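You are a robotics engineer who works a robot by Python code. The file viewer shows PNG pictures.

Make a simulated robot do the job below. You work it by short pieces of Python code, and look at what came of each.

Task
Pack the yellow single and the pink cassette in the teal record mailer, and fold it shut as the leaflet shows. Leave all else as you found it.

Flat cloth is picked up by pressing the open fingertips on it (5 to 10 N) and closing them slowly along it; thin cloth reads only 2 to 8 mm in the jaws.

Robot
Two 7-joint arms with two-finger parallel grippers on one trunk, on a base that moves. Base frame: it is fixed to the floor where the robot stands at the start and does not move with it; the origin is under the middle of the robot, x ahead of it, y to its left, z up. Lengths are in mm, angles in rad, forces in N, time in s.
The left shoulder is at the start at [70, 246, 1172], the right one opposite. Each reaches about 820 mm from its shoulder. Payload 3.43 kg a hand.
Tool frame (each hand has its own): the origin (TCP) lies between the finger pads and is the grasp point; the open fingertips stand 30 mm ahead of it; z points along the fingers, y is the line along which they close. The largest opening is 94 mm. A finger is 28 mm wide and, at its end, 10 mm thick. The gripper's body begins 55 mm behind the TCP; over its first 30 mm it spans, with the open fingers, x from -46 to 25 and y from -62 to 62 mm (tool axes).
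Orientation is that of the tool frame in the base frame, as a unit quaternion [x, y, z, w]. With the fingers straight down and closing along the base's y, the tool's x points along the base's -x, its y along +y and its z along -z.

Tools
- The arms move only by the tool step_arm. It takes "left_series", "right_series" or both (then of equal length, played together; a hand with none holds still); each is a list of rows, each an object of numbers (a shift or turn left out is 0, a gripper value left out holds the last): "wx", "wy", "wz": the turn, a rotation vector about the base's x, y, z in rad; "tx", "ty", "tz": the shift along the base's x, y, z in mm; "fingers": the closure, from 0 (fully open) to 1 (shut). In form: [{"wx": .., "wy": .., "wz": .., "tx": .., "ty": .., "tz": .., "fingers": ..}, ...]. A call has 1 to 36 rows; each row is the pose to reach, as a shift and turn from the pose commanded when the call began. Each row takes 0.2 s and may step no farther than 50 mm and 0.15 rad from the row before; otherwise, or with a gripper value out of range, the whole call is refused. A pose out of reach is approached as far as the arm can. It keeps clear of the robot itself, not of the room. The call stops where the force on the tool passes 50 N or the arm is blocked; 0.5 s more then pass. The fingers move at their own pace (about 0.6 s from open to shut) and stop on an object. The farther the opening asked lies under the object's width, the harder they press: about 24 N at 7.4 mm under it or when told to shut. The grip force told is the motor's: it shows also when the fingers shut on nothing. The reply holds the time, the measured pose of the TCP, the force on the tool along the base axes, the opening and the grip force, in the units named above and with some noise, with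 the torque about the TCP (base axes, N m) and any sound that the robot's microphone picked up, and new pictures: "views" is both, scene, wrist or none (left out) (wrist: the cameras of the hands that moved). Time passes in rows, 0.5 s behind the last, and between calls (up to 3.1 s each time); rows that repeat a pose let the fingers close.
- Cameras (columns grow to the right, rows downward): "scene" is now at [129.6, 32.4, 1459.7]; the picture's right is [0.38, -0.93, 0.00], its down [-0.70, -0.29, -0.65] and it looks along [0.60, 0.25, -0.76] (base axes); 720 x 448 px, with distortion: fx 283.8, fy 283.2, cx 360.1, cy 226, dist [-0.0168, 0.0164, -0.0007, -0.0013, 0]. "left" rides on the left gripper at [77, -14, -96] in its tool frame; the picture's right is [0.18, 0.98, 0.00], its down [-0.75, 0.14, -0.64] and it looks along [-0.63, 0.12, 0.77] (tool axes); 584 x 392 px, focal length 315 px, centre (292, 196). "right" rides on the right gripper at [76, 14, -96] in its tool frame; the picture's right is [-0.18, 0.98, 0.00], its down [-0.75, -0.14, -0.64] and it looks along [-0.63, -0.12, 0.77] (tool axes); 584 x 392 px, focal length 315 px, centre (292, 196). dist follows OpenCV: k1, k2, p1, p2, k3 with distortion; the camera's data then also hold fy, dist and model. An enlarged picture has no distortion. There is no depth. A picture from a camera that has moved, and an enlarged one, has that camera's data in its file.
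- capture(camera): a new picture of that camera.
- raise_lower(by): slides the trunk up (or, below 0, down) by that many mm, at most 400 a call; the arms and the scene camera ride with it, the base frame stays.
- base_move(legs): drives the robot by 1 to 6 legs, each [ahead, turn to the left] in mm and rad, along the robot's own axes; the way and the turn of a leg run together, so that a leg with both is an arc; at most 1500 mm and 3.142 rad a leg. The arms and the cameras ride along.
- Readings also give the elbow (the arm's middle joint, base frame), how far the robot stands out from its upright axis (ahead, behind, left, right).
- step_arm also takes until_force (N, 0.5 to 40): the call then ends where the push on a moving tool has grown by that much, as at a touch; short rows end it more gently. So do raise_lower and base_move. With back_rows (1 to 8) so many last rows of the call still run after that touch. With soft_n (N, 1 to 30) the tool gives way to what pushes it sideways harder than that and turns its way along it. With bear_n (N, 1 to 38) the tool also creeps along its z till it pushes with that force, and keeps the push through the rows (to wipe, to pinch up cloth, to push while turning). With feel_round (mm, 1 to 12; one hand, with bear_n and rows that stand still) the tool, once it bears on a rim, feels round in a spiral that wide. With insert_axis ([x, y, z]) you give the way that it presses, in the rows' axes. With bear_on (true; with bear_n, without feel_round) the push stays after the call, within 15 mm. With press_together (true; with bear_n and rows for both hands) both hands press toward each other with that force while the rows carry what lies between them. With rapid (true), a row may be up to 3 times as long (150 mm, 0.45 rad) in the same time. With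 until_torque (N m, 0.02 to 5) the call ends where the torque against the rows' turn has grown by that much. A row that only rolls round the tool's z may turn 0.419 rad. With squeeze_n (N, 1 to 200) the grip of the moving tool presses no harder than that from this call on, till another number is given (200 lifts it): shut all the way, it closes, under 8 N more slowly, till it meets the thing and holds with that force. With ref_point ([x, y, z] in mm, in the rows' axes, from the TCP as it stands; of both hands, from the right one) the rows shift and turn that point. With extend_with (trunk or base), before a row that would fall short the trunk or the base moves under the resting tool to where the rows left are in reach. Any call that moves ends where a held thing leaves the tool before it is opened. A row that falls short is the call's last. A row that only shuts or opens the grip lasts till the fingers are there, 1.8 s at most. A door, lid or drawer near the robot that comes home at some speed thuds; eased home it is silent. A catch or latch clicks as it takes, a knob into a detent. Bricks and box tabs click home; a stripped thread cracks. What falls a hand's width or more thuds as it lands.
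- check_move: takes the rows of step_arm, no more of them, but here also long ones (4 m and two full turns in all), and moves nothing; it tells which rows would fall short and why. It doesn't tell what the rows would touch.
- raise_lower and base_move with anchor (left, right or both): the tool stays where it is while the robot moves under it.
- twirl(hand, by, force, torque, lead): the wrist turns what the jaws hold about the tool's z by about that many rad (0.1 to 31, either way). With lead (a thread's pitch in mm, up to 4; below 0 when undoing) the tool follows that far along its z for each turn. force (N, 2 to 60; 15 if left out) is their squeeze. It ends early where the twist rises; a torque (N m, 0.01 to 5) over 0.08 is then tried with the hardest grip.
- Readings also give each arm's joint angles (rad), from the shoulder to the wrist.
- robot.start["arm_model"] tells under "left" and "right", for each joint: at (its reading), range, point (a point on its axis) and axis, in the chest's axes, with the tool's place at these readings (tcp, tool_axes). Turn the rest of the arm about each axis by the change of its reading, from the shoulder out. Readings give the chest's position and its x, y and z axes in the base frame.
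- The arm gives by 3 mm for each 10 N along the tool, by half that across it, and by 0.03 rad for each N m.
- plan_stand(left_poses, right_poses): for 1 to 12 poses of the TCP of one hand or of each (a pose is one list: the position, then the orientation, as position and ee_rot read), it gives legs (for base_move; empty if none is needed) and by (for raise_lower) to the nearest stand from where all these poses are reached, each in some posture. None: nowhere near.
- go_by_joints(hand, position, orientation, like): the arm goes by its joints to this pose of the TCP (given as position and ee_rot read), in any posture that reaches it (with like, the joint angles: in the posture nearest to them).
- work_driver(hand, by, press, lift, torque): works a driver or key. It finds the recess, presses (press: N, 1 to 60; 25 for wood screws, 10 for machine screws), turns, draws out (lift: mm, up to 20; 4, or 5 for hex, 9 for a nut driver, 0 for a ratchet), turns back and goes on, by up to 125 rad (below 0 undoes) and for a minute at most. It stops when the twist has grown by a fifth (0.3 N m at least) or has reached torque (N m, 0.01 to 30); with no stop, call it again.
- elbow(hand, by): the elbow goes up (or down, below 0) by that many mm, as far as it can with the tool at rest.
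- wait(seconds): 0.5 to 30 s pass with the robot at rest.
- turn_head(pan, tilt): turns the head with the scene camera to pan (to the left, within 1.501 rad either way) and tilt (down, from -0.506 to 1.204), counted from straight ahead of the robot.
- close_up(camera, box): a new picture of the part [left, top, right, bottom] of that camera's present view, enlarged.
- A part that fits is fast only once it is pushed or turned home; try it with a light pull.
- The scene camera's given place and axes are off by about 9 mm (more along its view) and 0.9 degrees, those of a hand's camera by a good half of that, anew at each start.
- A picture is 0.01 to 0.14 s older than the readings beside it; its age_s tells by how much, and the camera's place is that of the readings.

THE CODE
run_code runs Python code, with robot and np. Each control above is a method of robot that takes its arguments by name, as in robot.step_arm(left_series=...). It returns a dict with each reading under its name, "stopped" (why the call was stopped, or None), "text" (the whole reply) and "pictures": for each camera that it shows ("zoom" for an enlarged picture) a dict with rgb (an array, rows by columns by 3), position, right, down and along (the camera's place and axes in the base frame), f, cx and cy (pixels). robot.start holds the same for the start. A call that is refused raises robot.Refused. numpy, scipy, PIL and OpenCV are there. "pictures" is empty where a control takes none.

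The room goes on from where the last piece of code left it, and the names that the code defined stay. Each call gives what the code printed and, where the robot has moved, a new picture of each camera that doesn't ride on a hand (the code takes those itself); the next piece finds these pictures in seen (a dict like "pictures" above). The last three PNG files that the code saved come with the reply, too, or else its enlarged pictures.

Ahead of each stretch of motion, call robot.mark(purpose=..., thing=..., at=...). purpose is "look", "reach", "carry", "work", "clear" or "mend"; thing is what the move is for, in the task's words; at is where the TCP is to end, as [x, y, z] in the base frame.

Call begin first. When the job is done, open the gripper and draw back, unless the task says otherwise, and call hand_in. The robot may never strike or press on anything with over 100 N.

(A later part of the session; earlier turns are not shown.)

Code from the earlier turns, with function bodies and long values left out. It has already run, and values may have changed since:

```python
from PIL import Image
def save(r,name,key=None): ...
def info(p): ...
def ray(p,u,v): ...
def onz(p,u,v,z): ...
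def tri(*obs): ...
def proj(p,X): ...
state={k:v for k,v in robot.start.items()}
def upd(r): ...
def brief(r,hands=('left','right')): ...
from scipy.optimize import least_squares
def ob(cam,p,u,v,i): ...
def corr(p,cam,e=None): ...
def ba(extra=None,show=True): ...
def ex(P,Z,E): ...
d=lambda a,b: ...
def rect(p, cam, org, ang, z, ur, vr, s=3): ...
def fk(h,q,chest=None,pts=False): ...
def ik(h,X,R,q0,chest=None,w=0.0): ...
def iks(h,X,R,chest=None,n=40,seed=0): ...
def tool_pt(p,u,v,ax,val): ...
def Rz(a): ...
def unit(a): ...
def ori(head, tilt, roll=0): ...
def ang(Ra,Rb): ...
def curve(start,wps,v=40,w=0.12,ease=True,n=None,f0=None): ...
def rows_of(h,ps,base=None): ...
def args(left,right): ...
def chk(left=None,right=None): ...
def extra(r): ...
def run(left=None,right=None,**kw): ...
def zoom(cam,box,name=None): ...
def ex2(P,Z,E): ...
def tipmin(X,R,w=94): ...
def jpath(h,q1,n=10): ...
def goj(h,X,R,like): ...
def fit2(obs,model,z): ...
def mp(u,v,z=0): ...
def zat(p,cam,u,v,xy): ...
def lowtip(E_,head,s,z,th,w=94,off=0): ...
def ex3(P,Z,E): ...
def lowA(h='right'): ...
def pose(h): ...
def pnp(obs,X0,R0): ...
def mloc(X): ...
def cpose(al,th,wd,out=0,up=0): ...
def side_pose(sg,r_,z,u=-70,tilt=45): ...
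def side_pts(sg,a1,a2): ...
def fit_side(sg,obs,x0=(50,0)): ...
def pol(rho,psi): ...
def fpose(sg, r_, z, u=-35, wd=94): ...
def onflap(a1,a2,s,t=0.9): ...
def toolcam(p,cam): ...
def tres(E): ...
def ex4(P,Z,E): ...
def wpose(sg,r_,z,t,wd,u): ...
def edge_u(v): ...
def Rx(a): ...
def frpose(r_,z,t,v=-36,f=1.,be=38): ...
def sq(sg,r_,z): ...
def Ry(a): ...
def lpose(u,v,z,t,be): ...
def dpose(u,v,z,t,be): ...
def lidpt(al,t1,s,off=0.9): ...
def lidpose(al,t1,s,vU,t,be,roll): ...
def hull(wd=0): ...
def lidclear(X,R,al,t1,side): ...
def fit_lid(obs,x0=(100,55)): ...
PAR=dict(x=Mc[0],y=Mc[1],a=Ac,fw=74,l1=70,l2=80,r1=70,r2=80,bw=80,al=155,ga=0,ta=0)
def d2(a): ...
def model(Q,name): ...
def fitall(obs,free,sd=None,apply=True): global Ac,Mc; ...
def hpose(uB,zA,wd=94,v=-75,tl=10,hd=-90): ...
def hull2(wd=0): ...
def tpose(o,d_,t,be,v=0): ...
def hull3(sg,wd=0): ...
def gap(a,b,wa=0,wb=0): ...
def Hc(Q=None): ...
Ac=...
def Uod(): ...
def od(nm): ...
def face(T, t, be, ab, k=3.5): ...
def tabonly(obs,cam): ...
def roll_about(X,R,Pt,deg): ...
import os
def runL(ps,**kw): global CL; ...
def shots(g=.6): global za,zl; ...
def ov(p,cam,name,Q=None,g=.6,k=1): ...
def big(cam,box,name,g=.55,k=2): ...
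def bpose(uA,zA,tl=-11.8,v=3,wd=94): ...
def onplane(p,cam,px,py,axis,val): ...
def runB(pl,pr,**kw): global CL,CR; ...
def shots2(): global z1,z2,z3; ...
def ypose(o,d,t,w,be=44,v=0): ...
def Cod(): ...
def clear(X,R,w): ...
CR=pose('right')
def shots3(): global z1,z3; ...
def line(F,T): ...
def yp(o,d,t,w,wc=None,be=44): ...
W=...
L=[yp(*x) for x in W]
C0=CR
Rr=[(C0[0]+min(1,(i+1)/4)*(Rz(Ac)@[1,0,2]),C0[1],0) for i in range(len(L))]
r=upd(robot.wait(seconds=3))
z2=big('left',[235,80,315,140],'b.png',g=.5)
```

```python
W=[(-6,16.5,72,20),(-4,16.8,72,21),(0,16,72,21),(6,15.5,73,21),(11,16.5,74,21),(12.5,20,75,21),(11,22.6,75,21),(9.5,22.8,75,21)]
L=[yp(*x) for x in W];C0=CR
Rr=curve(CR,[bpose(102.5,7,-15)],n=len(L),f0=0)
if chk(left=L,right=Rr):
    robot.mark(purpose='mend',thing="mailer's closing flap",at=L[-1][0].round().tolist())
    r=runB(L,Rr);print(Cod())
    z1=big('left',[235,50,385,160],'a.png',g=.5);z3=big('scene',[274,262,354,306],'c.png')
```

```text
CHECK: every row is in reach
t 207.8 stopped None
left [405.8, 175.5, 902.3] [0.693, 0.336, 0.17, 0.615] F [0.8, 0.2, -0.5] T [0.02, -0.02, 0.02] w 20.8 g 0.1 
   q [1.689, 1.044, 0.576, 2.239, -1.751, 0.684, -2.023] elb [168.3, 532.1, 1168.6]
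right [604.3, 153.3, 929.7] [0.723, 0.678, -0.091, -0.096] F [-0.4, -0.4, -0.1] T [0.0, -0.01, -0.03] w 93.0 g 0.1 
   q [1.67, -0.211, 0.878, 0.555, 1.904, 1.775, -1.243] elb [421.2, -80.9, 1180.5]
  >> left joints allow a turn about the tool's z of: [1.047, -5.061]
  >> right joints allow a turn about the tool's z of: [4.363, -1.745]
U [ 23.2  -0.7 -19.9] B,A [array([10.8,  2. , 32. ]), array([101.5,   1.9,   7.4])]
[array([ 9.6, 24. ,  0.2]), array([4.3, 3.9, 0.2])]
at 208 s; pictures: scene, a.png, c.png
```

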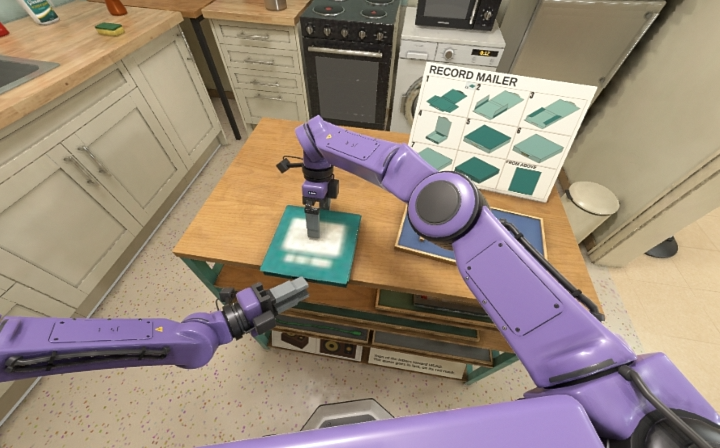

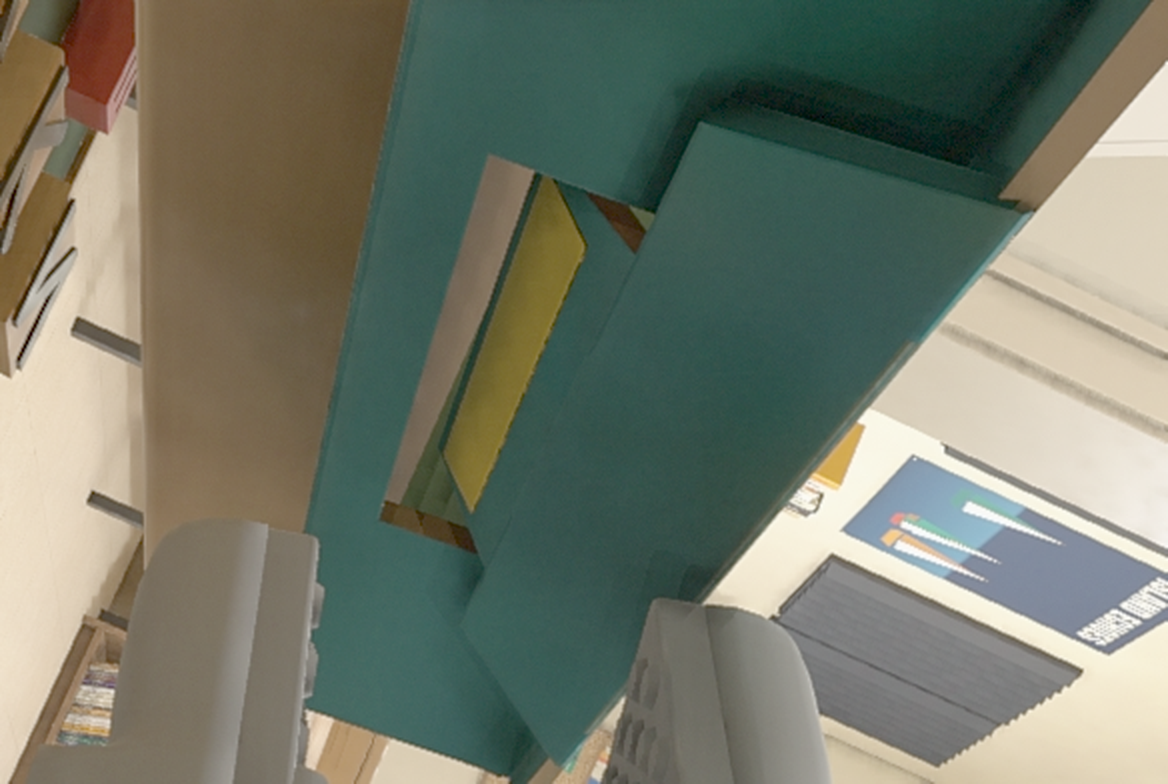

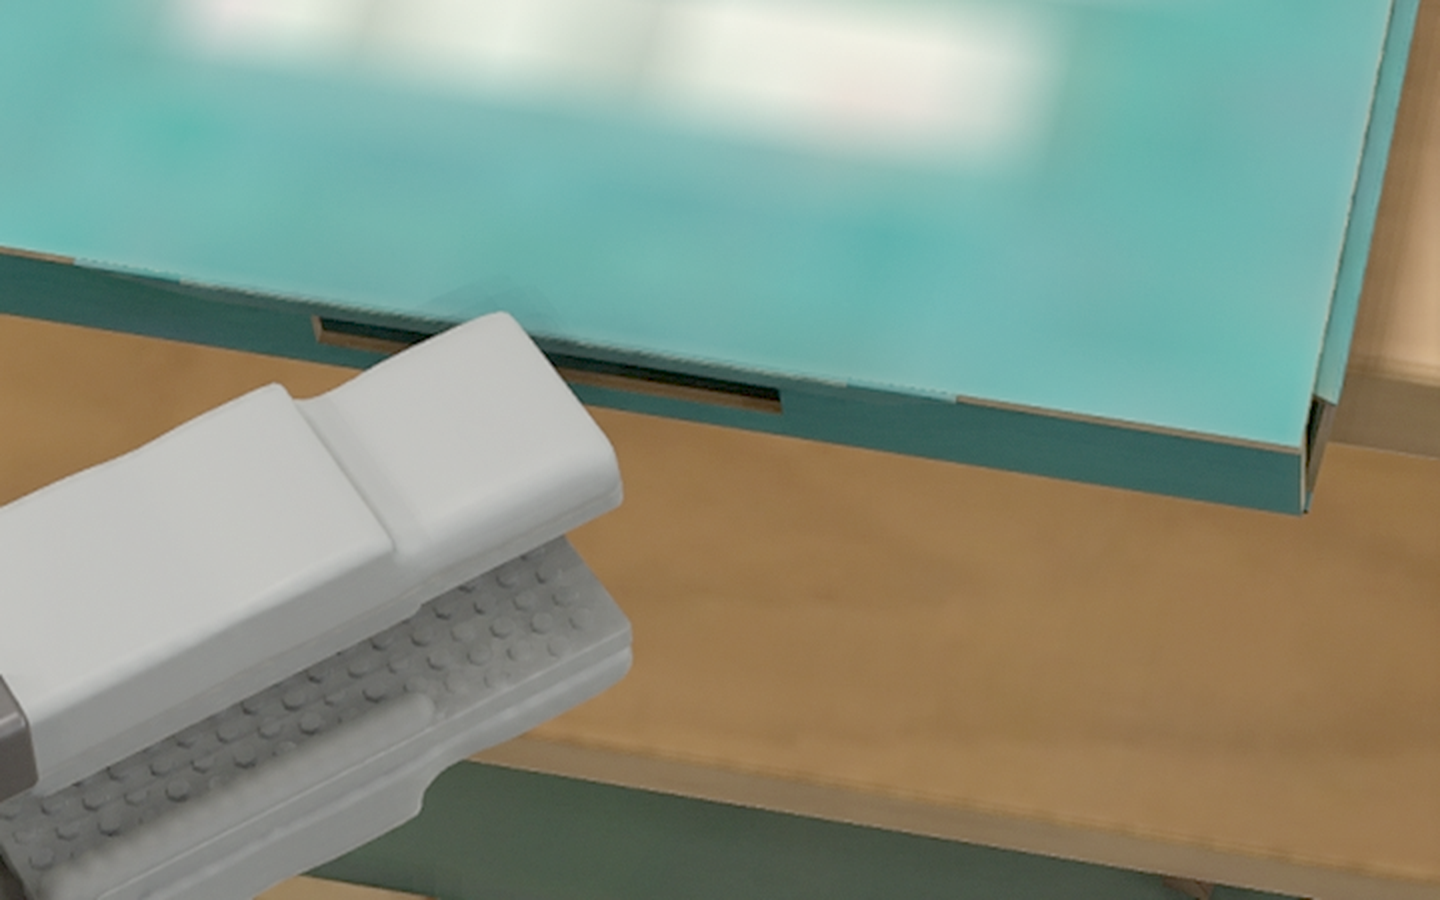

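```python
def fitloc(p,obs,free=('fw','ga','ta'),init={},sd={}):
    q=corr(p,'l');Q0=dict(PAR);Q0.update(init);x0=np.r_[0,0,0,0,[Q0[k] for k in free]]
    def f(x):
        Q=dict(Q0);Q.update(zip(free,x[4:]));Q['a']=Q0['a']+x[3];res=[]
        for u,v,nm in obs:
            X=model(Q,nm)+x[:3];res+=list((proj(q,X)[0]-[u/2,v/2])/p['f']*np.linalg.norm(X-q['position'])/.25)
        return np.r_[res,(x-x0)/np.r_[8,8,3,1,[sd.get(k,40) for k in free]]]
    s=least_squares(f,x0);J=s.jac;e=np.sqrt(np.diag(np.linalg.inv(J.T@J)))
    print(s.x[:4].round(1),{k:(round(float(v),1),round(float(ee),1)) for k,v,ee in zip(free,s.x[4:],e[4:])},'res mm',(s.fun[:2*len(obs)]*.25).round(1));return s
o1=[(488,155,('F',5,28.5,.9)),(379,521,('F',5,-28.5,.9)),(699,121,('D',210.3,43,.9)),(464,628,('D',210.3,-43,.9)),(1028,212,('D',196.31,53,.9)),(558,765,('D',196.31,-53,.9)),
    (586,247,('D',213.5,22,1.)),(472,513,('D',213.5,-22,1.)),(443,452,('D',218.4,-22,1.))]
fitloc(z1,o1,('fw','ga','ta','bw','al'),sd=dict(fw=2,bw=3,al=.5));print(mloc(corr(z1,'l')['position']))
z2=big('left',[262,60,352,130],'b.png',g=.45)
```

```text
[ 3.8  1.4  0.9 -0. ] {'fw': (88.3, 2.0), 'ga': (106.9, 1.0), 'ta': (24.3, 2.7), 'bw': (94.2, 0.6), 'al': (180.1, 0.1)} res mm [-0.1  0.3  0.  -0.3  0.4 -0.4 -0.5  0.3 -0.3  0.1  0.6  0.1 -0.2  0.1  0.  -0.1  0.   0. ]
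[-151.93  140.17   11.81]
at 208 s; pictures: b.png
```

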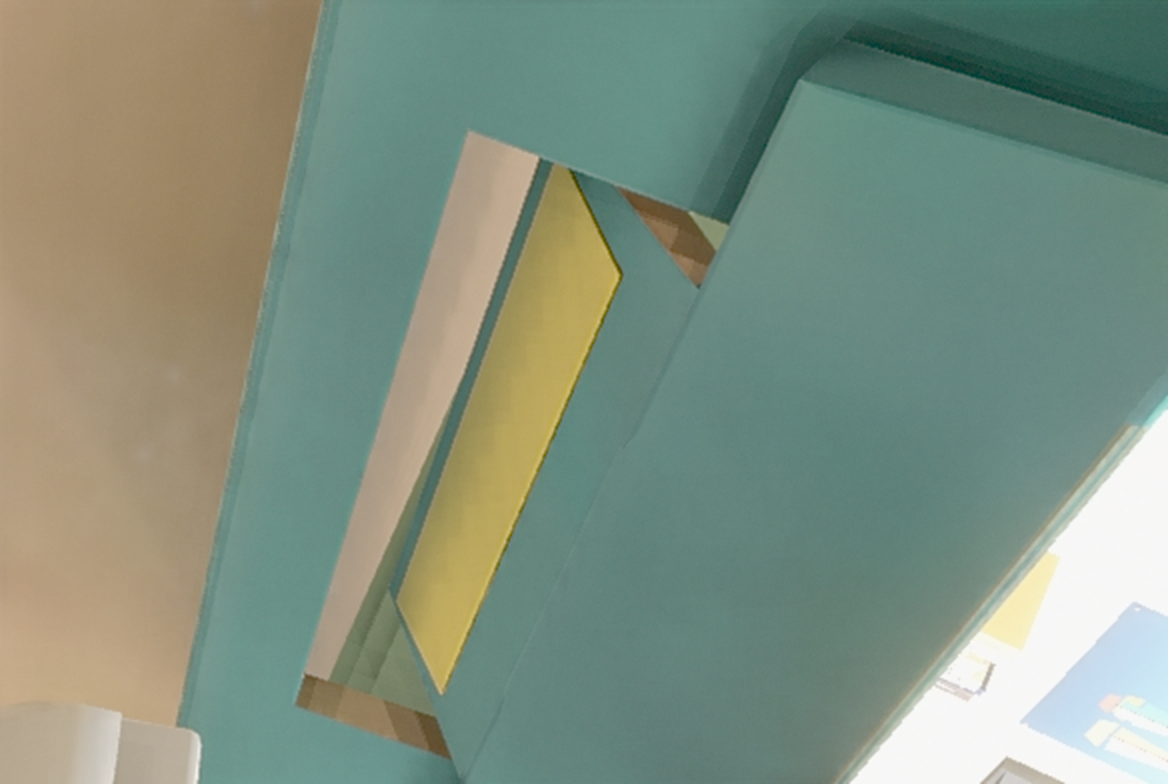

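```python
k=np.array([.2,.4,.6,.8,1,1,1,1])
L=[yp(9.5-12.5*x,22.8-1.6*min(1,x*5),75,21) for x in k]
Rr=[bpose(102.5-7*max(0,(x-.2)/.8),7-3*max(0,(x-.2)/.8),-15) for x in k]
robot.mark(purpose='mend',thing="mailer's closing flap",at=L[-1][0].round().tolist())
r=runB(L,Rr);print(Cod())
z1=big('left',[235,50,385,160],'a.png',g=.5);z3=big('scene',[274,262,354,306],'c.png')
```

```text
t 209.4 stopped None
left [411.0, 173.1, 904.6] [0.696, 0.332, 0.166, 0.615] F [-18.9, 1.3, 0.0] T [-0.06, -0.07, -0.23] w 19.8 g 0.1 
   q [1.702, 1.025, 0.579, 2.225, -1.759, 0.679, -1.99] elb [168.5, 529.3, 1167.2]
right [605.1, 151.3, 927.7] [0.726, 0.678, -0.08, -0.084] F [20.0, 0.3, 0.2] T [-0.03, -0.66, 0.06] w 94.2 g 1.8 
   q [1.695, -0.178, 0.888, 0.634, 1.901, 1.71, -1.182] elb [423.0, -86.3, 1188.6]
  >> left joints allow a turn about the tool's z of: [1.047, -5.061]
  >> right joints allow a turn about the tool's z of: [4.363, -1.745]
U [ 18.1  -2.7 -21.7] B,A [array([12.6, -0.1, 28.5]), array([104.1,  -0.6,   6.9])]
[array([ 4.1, 21.5, -1.7]), array([-1. ,  2.3, -1.8])]
at 209 s; pictures: scene, a.png, c.png
```

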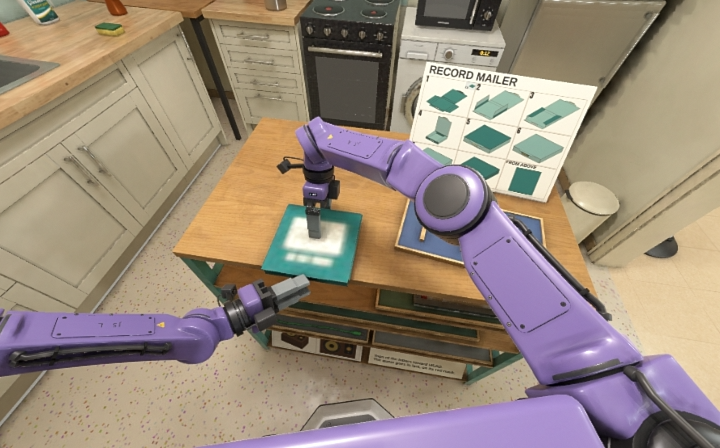

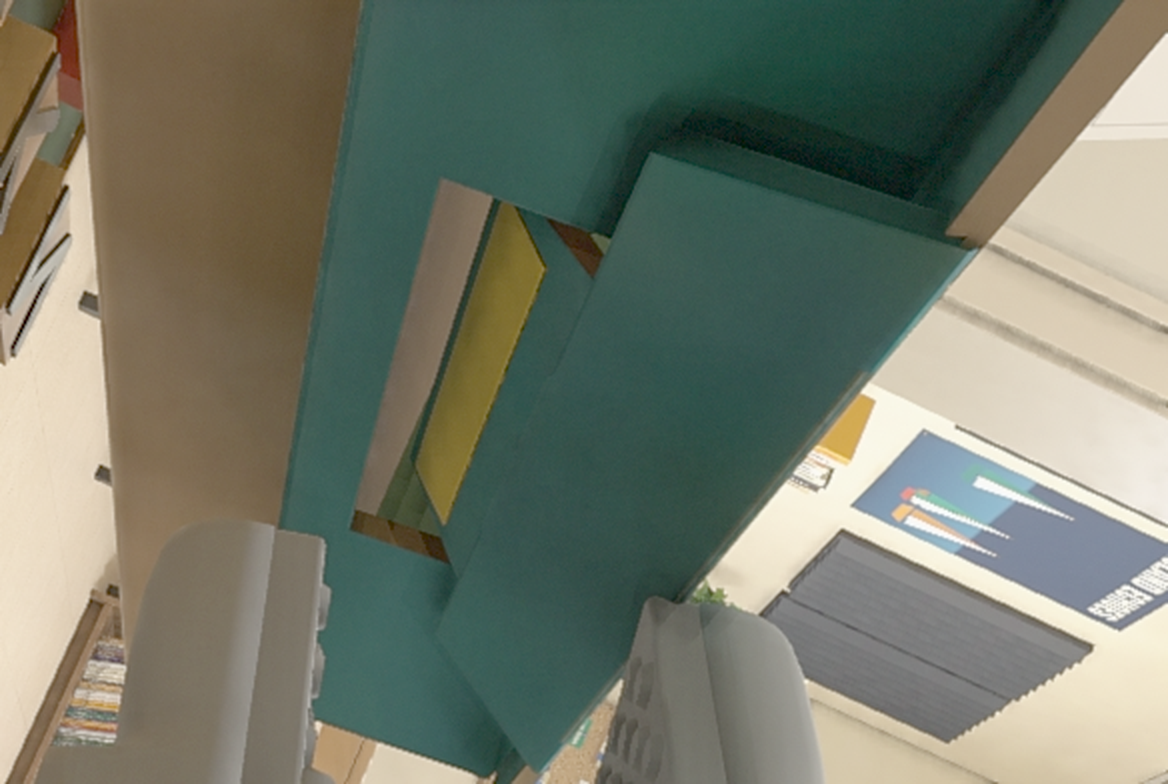

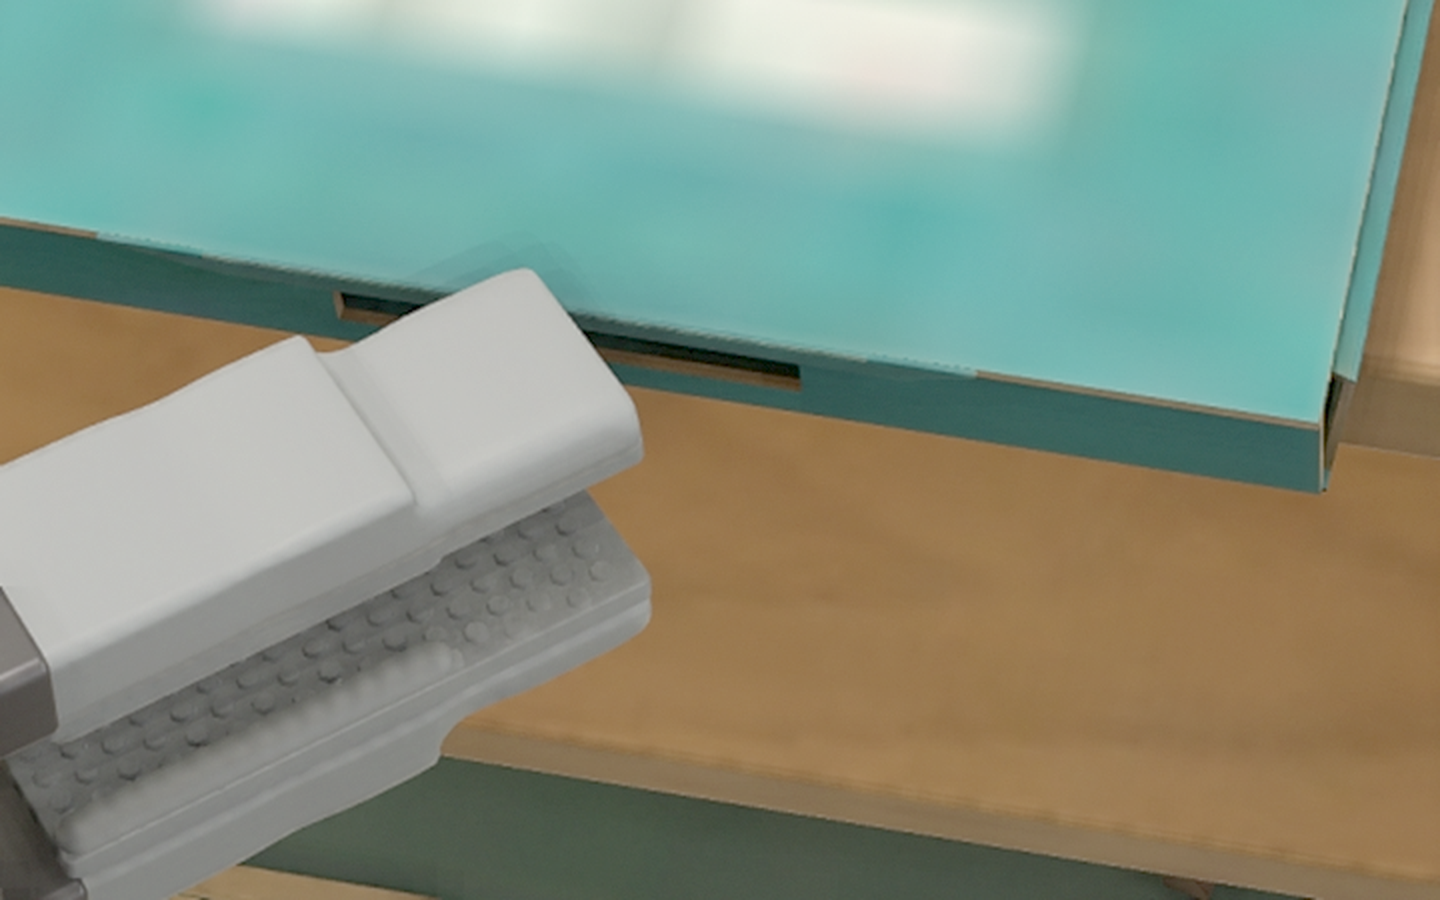

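```python
o1=[(442,179,('F',5,28.5,.9)),(351,530,('F',5,-28.5,.9)),(651,153,('D',210.3,43,.9)),(438,638,('D',210.3,-43,.9)),(973,250,('D',196.31,53,.9)),(535,772,('D',196.31,-53,.9)),
    (547,268,('D',213.5,22,1.)),(445,523,('D',213.5,-22,1.)),(416,461,('D',218.4,-22,1.))]
fitloc(z1,o1,('fw','ga','ta','bw','al'),sd=dict(fw=2,bw=3,al=.5))
big('right',[330,60,490,220],'a.png',g=.7)
zb=big('scene',[245,195,405,315],'b.png',g=.8)
big('left',[250,0,480,200],'c.png',g=.5)
```

```text
[ 5.6 -2.1  1.  -0.2] {'fw': (88.3, 2.0), 'ga': (106.9, 1.0), 'ta': (26.1, 2.7), 'bw': (94.4, 0.6), 'al': (180.1, 0.1)} res mm [-0.1  0.2  0.  -0.2  0.2 -0.5 -0.4  0.1 -0.3  0.1  0.6  0.1 -0.2  0.1 -0.  -0.1  0.1  0.1]
at 209 s; pictures: a.png, b.png, c.png
```

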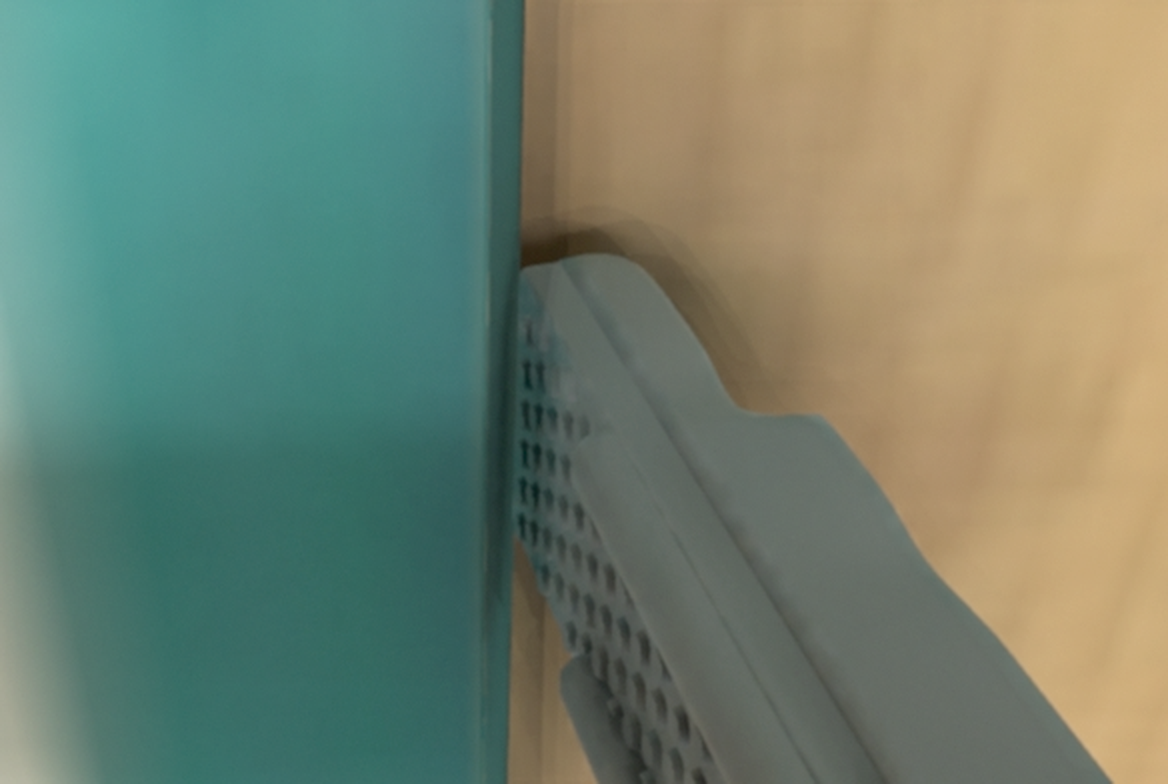

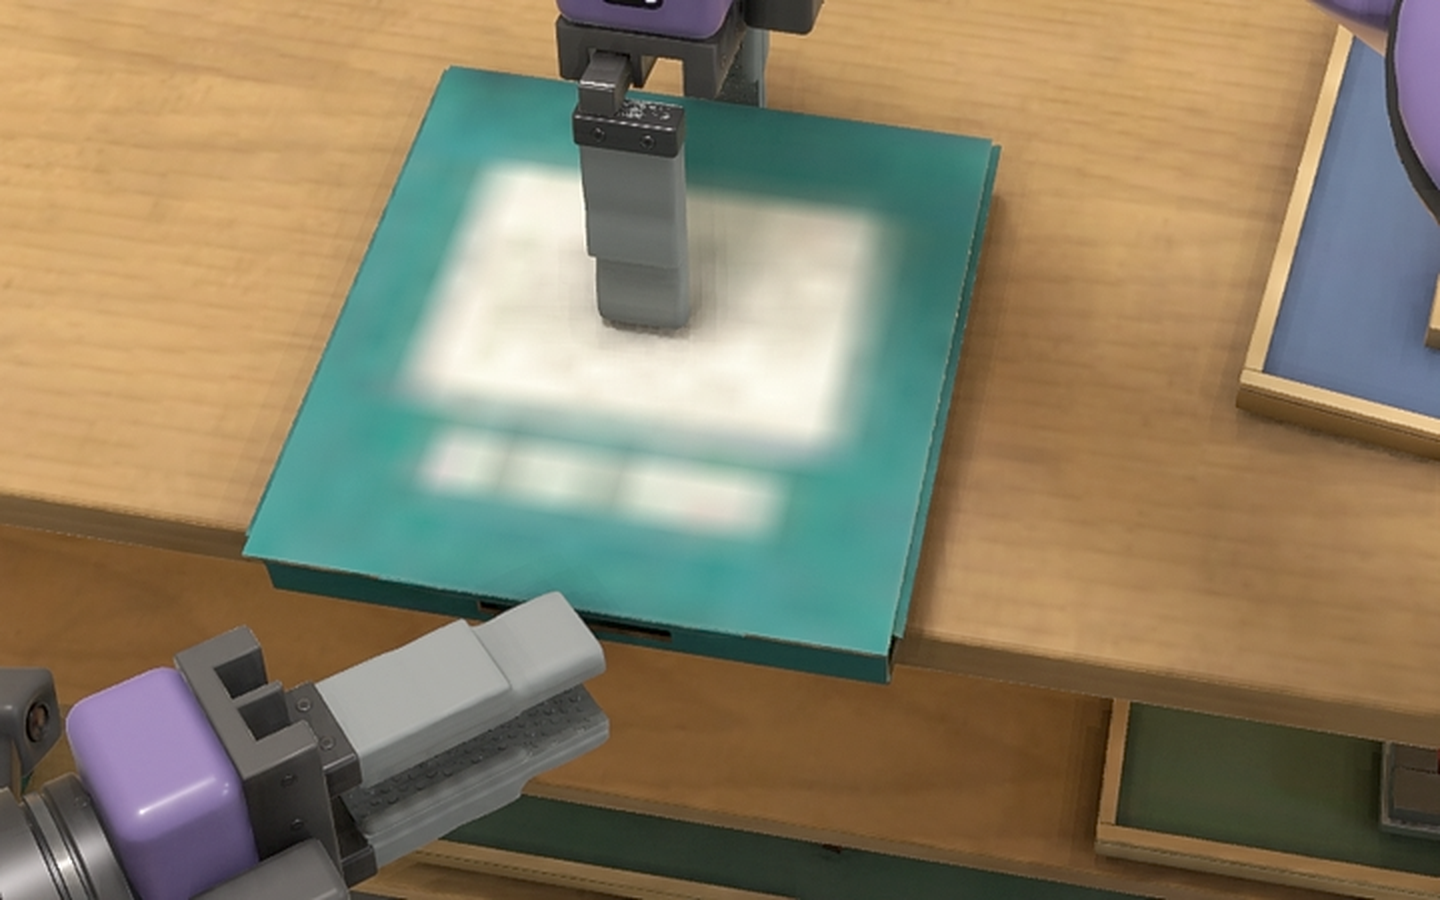

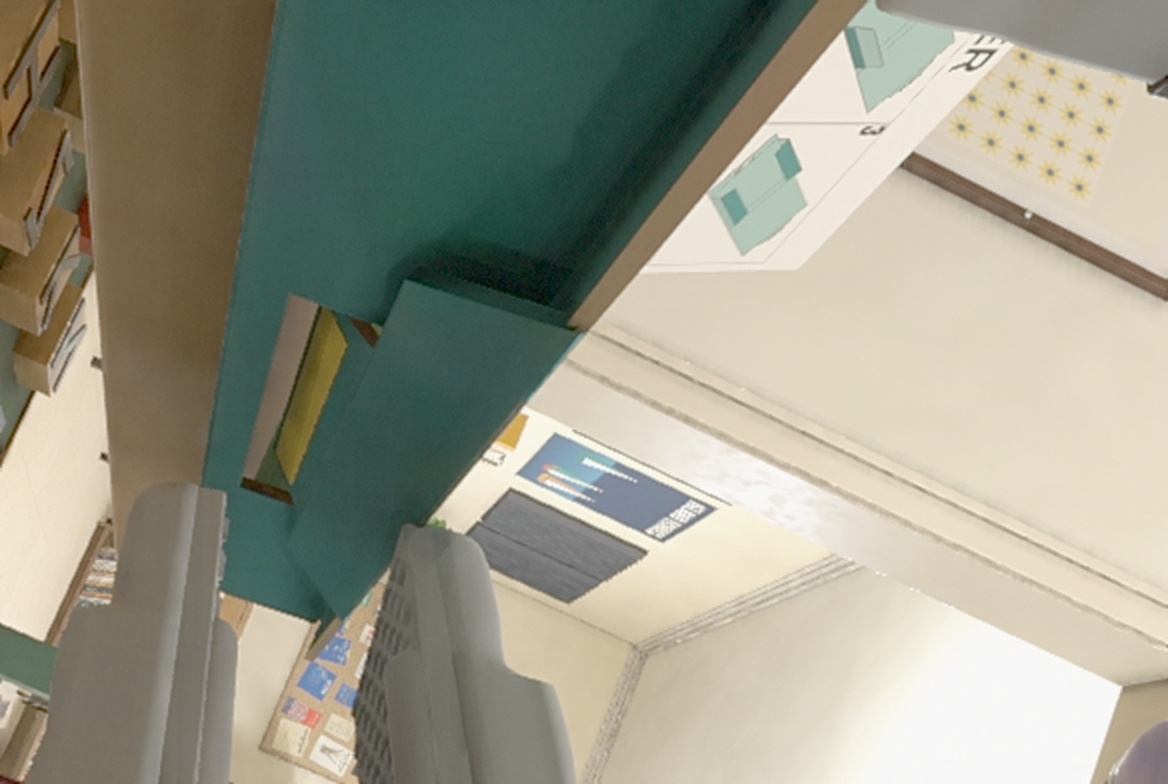

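```python
k=np.array([.25,.5,.75,1,1,1,1,1])
L=[yp(-3-5.5*x,21.2,75,21) for x in k]
Rr=[bpose(95.5-5.5*x,4-1.5*x,-15-1.5*x) for x in k]
robot.mark(purpose='mend',thing="mailer's closing flap",at=yp(3,21.2,75,21)[0].round().tolist())
r=runB(L,Rr);print(Cod())
z1=big('left',[235,50,385,160],'a.png',g=.5);z3=big('scene',[274,262,354,306],'c.png')
```

```text
t 211.1 stopped None
left [412.6, 172.6, 904.0] [0.697, 0.329, 0.163, 0.616] F [-32.2, 2.5, 2.3] T [-0.05, -0.19, -0.34] w 19.3 g 0.1 
   q [1.703, 1.016, 0.581, 2.22, -1.766, 0.679, -1.976] elb [173.7, 525.4, 1169.3]
right [606.0, 150.3, 928.3] [0.725, 0.679, -0.079, -0.083] F [32.9, -2.1, -2.1] T [-0.06, -1.1, 0.11] w 94.2 g 2.5 
   q [1.698, -0.173, 0.89, 0.642, 1.899, 1.707, -1.182] elb [423.9, -89.5, 1191.1]
  >> left joints allow a turn about the tool's z of: [1.047, -5.061]
  >> right joints allow a turn about the tool's z of: [4.363, -1.745]
U [ 16.9  -2.5 -22.8] B,A [array([13.4, -1.1, 28.8]), array([105. ,  -1.4,   7.4])]
[array([ 2.8, 21.4, -3. ]), array([-2.2,  2.8, -3.1])]
at 211 s; pictures: scene, a.png, c.png
```

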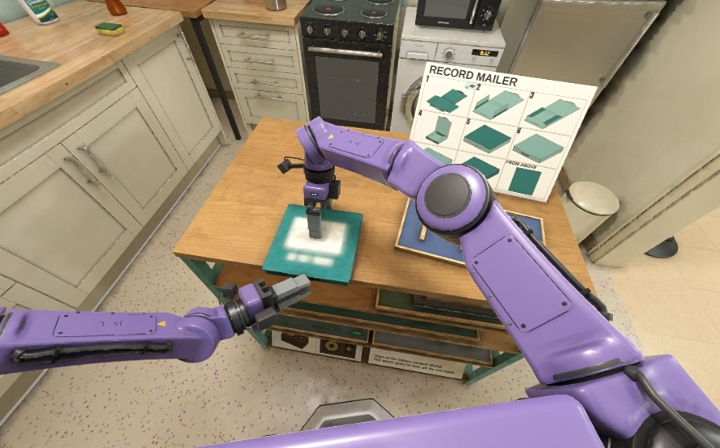

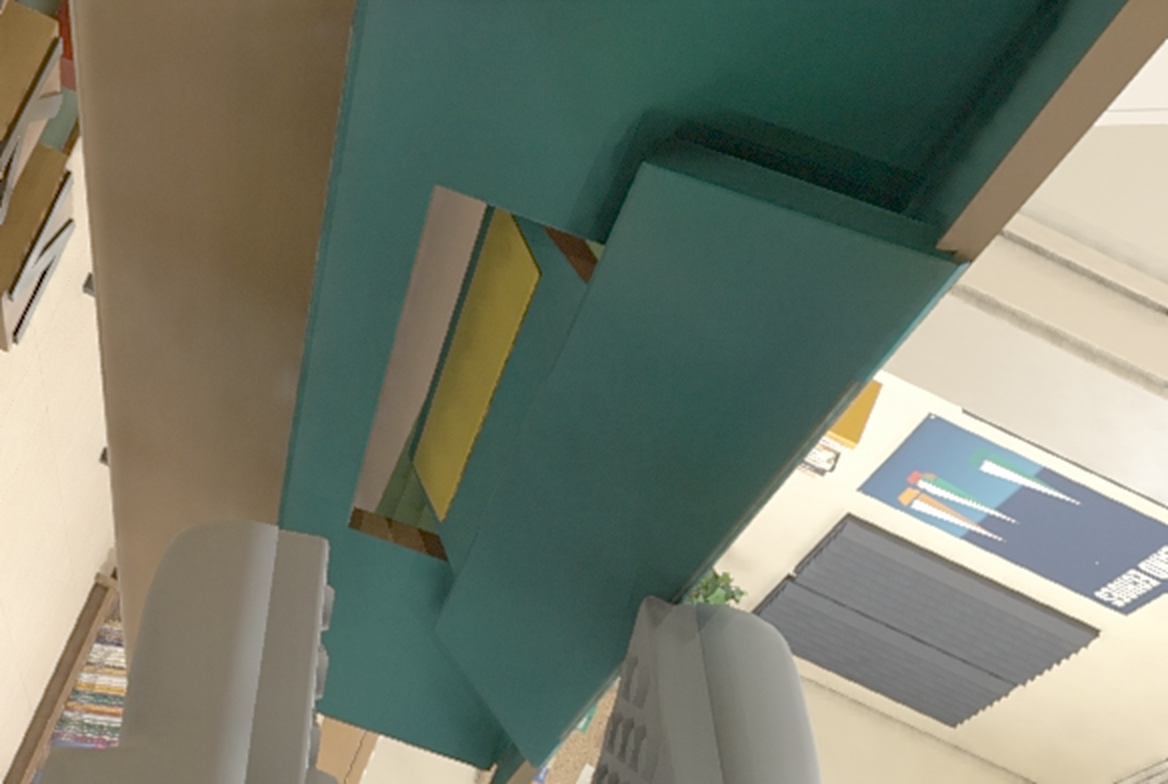

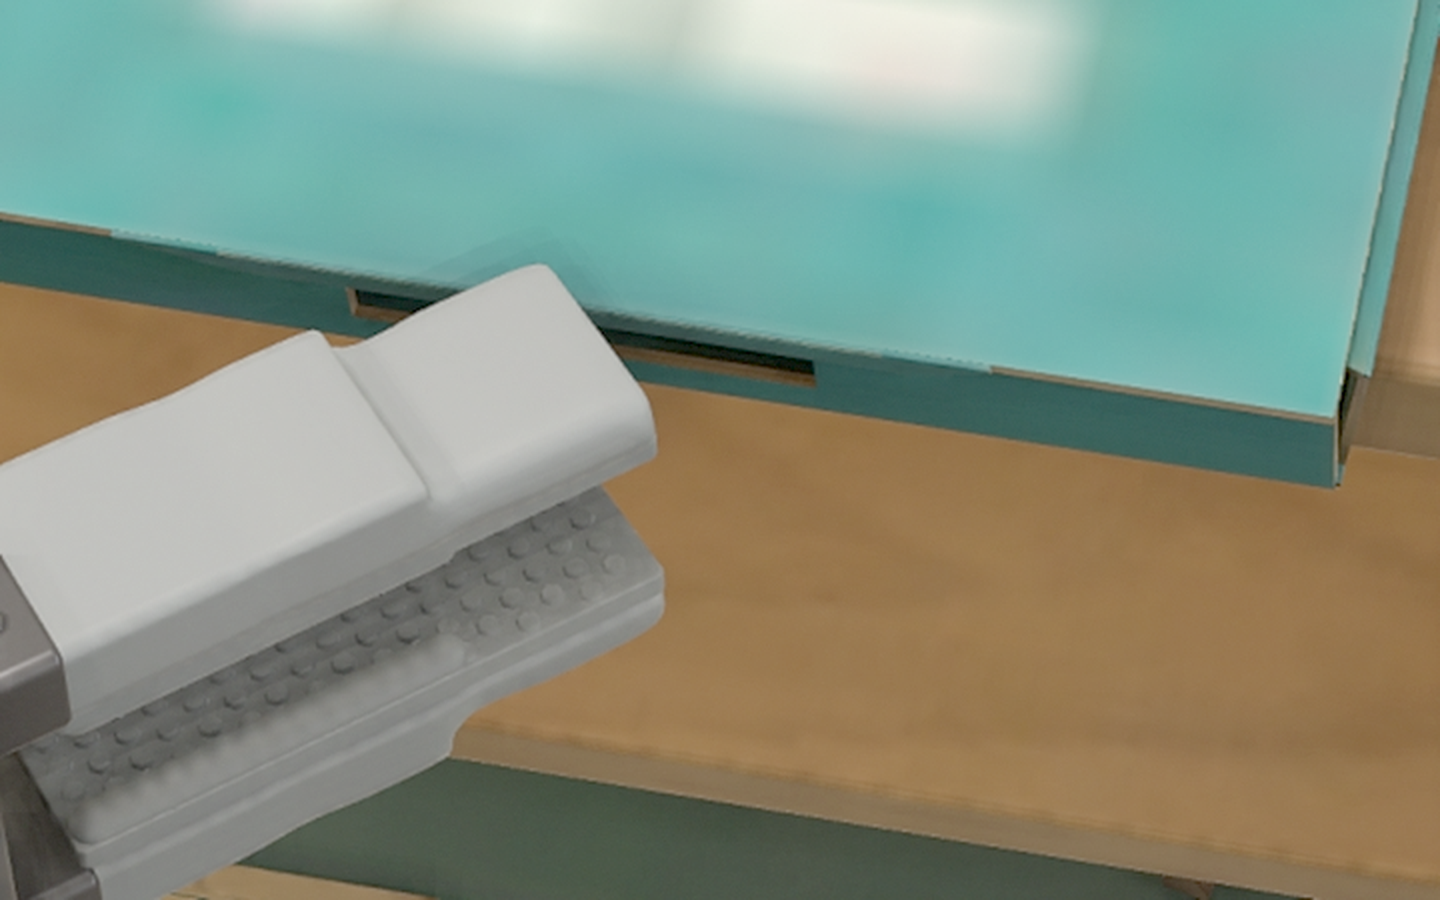

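```python
import json
fs=sorted(f for f in os.listdir('pics') if f.endswith('zoom.json'))
for f in fs[-16:]:
    j=json.load(open('pics/'+f));print(f,{k:(np.round(v,1).tolist() if not isinstance(v,(str,dict)) else v) for k,v in j.items() if k in('position','f','camera','cx')})
```

```text
493_zoom.json {'position': [172.2, 23.7, 1457.2], 'f': 2549.8, 'cx': 774.7}
495_zoom.json {'position': [428.4, 295.3, 931.4], 'f': 1765.0, 'cx': 513.2}
498_zoom.json {'position': [409.5, 297.7, 902.9], 'f': 1123.2, 'cx': 316.9}
499_zoom.json {'position': [172.8, 22.9, 1457.1], 'f': 2549.8, 'cx': 774.7}
501_zoom.json {'position': [409.5, 297.7, 902.9], 'f': 2059.2, 'cx': 403.1}
503_zoom.json {'position': [409.4, 297.6, 903.0], 'f': 2059.2, 'cx': 403.1}
507_zoom.json {'position': [396.0, 299.2, 894.1], 'f': 1123.2, 'cx': 227.9}
508_zoom.json {'position': [175.4, 23.5, 1456.8], 'f': 2549.8, 'cx': 774.7}
510_zoom.json {'position': [396.0, 299.2, 894.1], 'f': 1765.0, 'cx': 208.0}
512_zoom.json {'position': [401.8, 296.2, 895.8], 'f': 1123.2, 'cx': 227.9}
513_zoom.json {'position': [175.2, 23.6, 1456.8], 'f': 2549.8, 'cx': 774.7}
515_zoom.json {'position': [646.5, 225.6, 1017.4], 'f': 772.2, 'cx': 2.9}
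516_zoom.json {'position': [175.2, 23.6, 1456.8], 'f': 1059.6, 'cx': 491.0}
517_zoom.json {'position': [401.8, 296.2, 895.8], 'f': 617.8, 'cx': 148.9}
519_zoom.json {'position': [403.2, 296.6, 896.1], 'f': 1123.2, 'cx': 227.9}
520_zoom.json {'position': [175.5, 23.6, 1456.8], 'f': 2549.8, 'cx': 774.7}
at 211 s; pictures: none, as the robot has not moved
```

```python
def loadp(n):
    j=json.load(open('pics/%d_zoom.json'%n));j={k:(np.array(v) if isinstance(v,list) else v) for k,v in j.items()};j['rgb']=np.array(Image.open('pics/%d_zoom.png'%n).convert('RGB'));return j
def fitl2(p,obs,lines,free=('fw','ga','ta','bw','al'),sd=dict(fw=2,bw=3,al=.5)):
    q=corr(p,'l');Q0=dict(PAR);x0=np.r_[0,0,0,0,[Q0[k] for k in free]]
    def f(x):
        Q=dict(Q0);Q.update(zip(free,x[4:]));Q['a']=Q0['a']+x[3];res=[];P=lambda nm:proj(q,model(Q,nm)+x[:3])[0]
        for u,v,nm in obs: res+=list((P(nm)-[u/2,v/2])/p['f']*130/.25)
        for u,v,a,b in lines:
            a,b=P(a),P(b);n=np.array([b[1]-a[1],a[0]-b[0]])/np.linalg.norm(b-a);res.append(n@(np.array([u/2,v/2])-a)/p['f']*130/.15)
        return np.r_[res,(x-x0)/np.r_[8,8,3,1,[sd.get(k,60) for k in free]]]
    s=least_squares(f,x0);J=s.jac;e=np.sqrt(np.diag(np.linalg.inv(J.T@J)))
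    print(s.x[:4].round(1),{k:(round(float(v),1),round(float(ee),1)) for k,v,ee in zip(free,s.x[4:],e[4:])},'res',(s.fun[:2*len(obs)+len(lines)]*.25).round(1));return s
TIP=(('D',219.3,24,.9),('D',219.3,-24,.9));LIP=(('F',5,28.5,.9),('F',5,-28.5,.9));KN=(('D',210.3,43,.9),('D',210.3,-43,.9))
SL,SR,KL,KR,HL,HR=('F',5,28.5,.9),('F',5,-28.5,.9),('D',210.3,43,.9),('D',210.3,-43,.9),('D',196.31,53,.9),('D',196.31,-53,.9)
YL=('D',213.5,22,1.)
fitl2(loadp(498),[(457,252,SL),(639,242,KL),(932,377,HL),(567,335,YL)],[(520,279,*TIP),(484,458,*TIP),(431,450,*LIP),(604,349,*KN)])
fitl2(loadp(507),[(488,155,SL),(699,121,KL),(1028,212,HL),(586,247,YL)],[(533,172,*TIP),(440,448,*TIP),(379,521,*LIP),(637,252,*KN)])
fitl2(loadp(519),[(436,185,SL),(644,162,KL),(965,264,HL),(541,274,YL)],[(487,204,*TIP),(412,458,*TIP),(349,526,*LIP),(590,282,*KN)])
```

```text
[4.  1.9 1.  0.6] {'fw': (88.3, 2.0), 'ga': (105.1, 1.3), 'ta': (29.3, 1.9), 'bw': (93.7, 0.9), 'al': (180.2, 0.1)} res [-0.1 -0.   0.1 -0.1 -0.  -0.  -0.2  0.1 -0.  -0.  -0.  -0.1]
[4.4 3.  0.9 0.7] {'fw': (88.3, 2.0), 'ga': (103.4, 1.4), 'ta': (30.8, 2.2), 'bw': (93.6, 0.9), 'al': (180.1, 0.1)} res [-0.  -0.   0.1 -0.1 -0.1 -0.  -0.3  0.  -0.1  0.1 -0.  -0.1]
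[ 6.8 -0.3  1.2  0.8] {'fw': (88.3, 2.0), 'ga': (103.6, 1.3), 'ta': (30.7, 2.1), 'bw': (93.5, 0.9), 'al': (180.1, 0.1)} res [-0.  -0.   0.1 -0.1 -0.  -0.  -0.2  0.  -0.2  0.2 -0.  -0.1]
at 211 s; pictures: none, as the robot has not moved
```

```python
W=[(-4,21.2,75,21),(1,21.2,75,21),(6,21.4,75,21),(11,21,74,22),(14,19,71,26),(14,17,67,31),(12,16.5,63,36),(9,17,60,40),(6,17.4,58,43),(4,17.4,57,44),(4,17.4,57,44),(4,17.4,57,44)]
L=[yp(*x) for x in W]
Rr=[bpose(*x) for x in [(94,4,-16),(98,6,-15),(101.5,7.5,-14),(102,9,-12.5),(102,9.5,-11.8),(103,7,-11.8),(104.2,4,-11.8),(105.6,1,-11.8),(107,-2,-11.8),(108.2,-5,-11.8),(109,-7,-11.8)]]
Rr=[(X,R,0) for X,R,f in Rr]
if chk(left=L,right=Rr):
    robot.mark(purpose='reach',thing="mailer's tongue",at=L[-1][0].round().tolist())
    r=runB(L,Rr);print(Cod())
    z1=big('left',[205,60,315,160],'a.png',g=.5);z3=big('scene',[274,262,354,306],'c.png')
```

```text
CHECK: every row is in reach
t 214.8 stopped None
left [425.6, 172.7, 927.5] [0.716, 0.426, 0.065, 0.549] F [0.0, -0.4, 0.3] T [-0.02, -0.01, -0.02] w 43.8 g 0.0 
   q [1.929, 1.004, 0.555, 2.271, -1.487, 0.333, -1.669] elb [172.2, 524.7, 1212.1]
right [602.6, 153.6, 925.9] [0.725, 0.678, -0.082, -0.091] F [-3.0, 0.3, 25.7] T [-0.05, 1.34, 0.03] w 94.1 g 2.1 
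   q [1.676, -0.208, 0.846, 0.578, 1.95, 1.723, -1.22] elb [420.5, -79.9, 1183.3]
  >> left joints allow a turn about the tool's z of: [1.396, -6.283]
  >> right joints allow a turn about the tool's z of: [4.189, -1.745]
U [  1.8 -20.  -21.1] B,A [array([10.1,  2. , 27.3]), array([101.2,   1.7,   4.4])]
[array([ 2.6, 17.3, -0.9]), array([-21. , -19.5,  -0.9])]
at 215 s; pictures: scene, a.png, c.png
```

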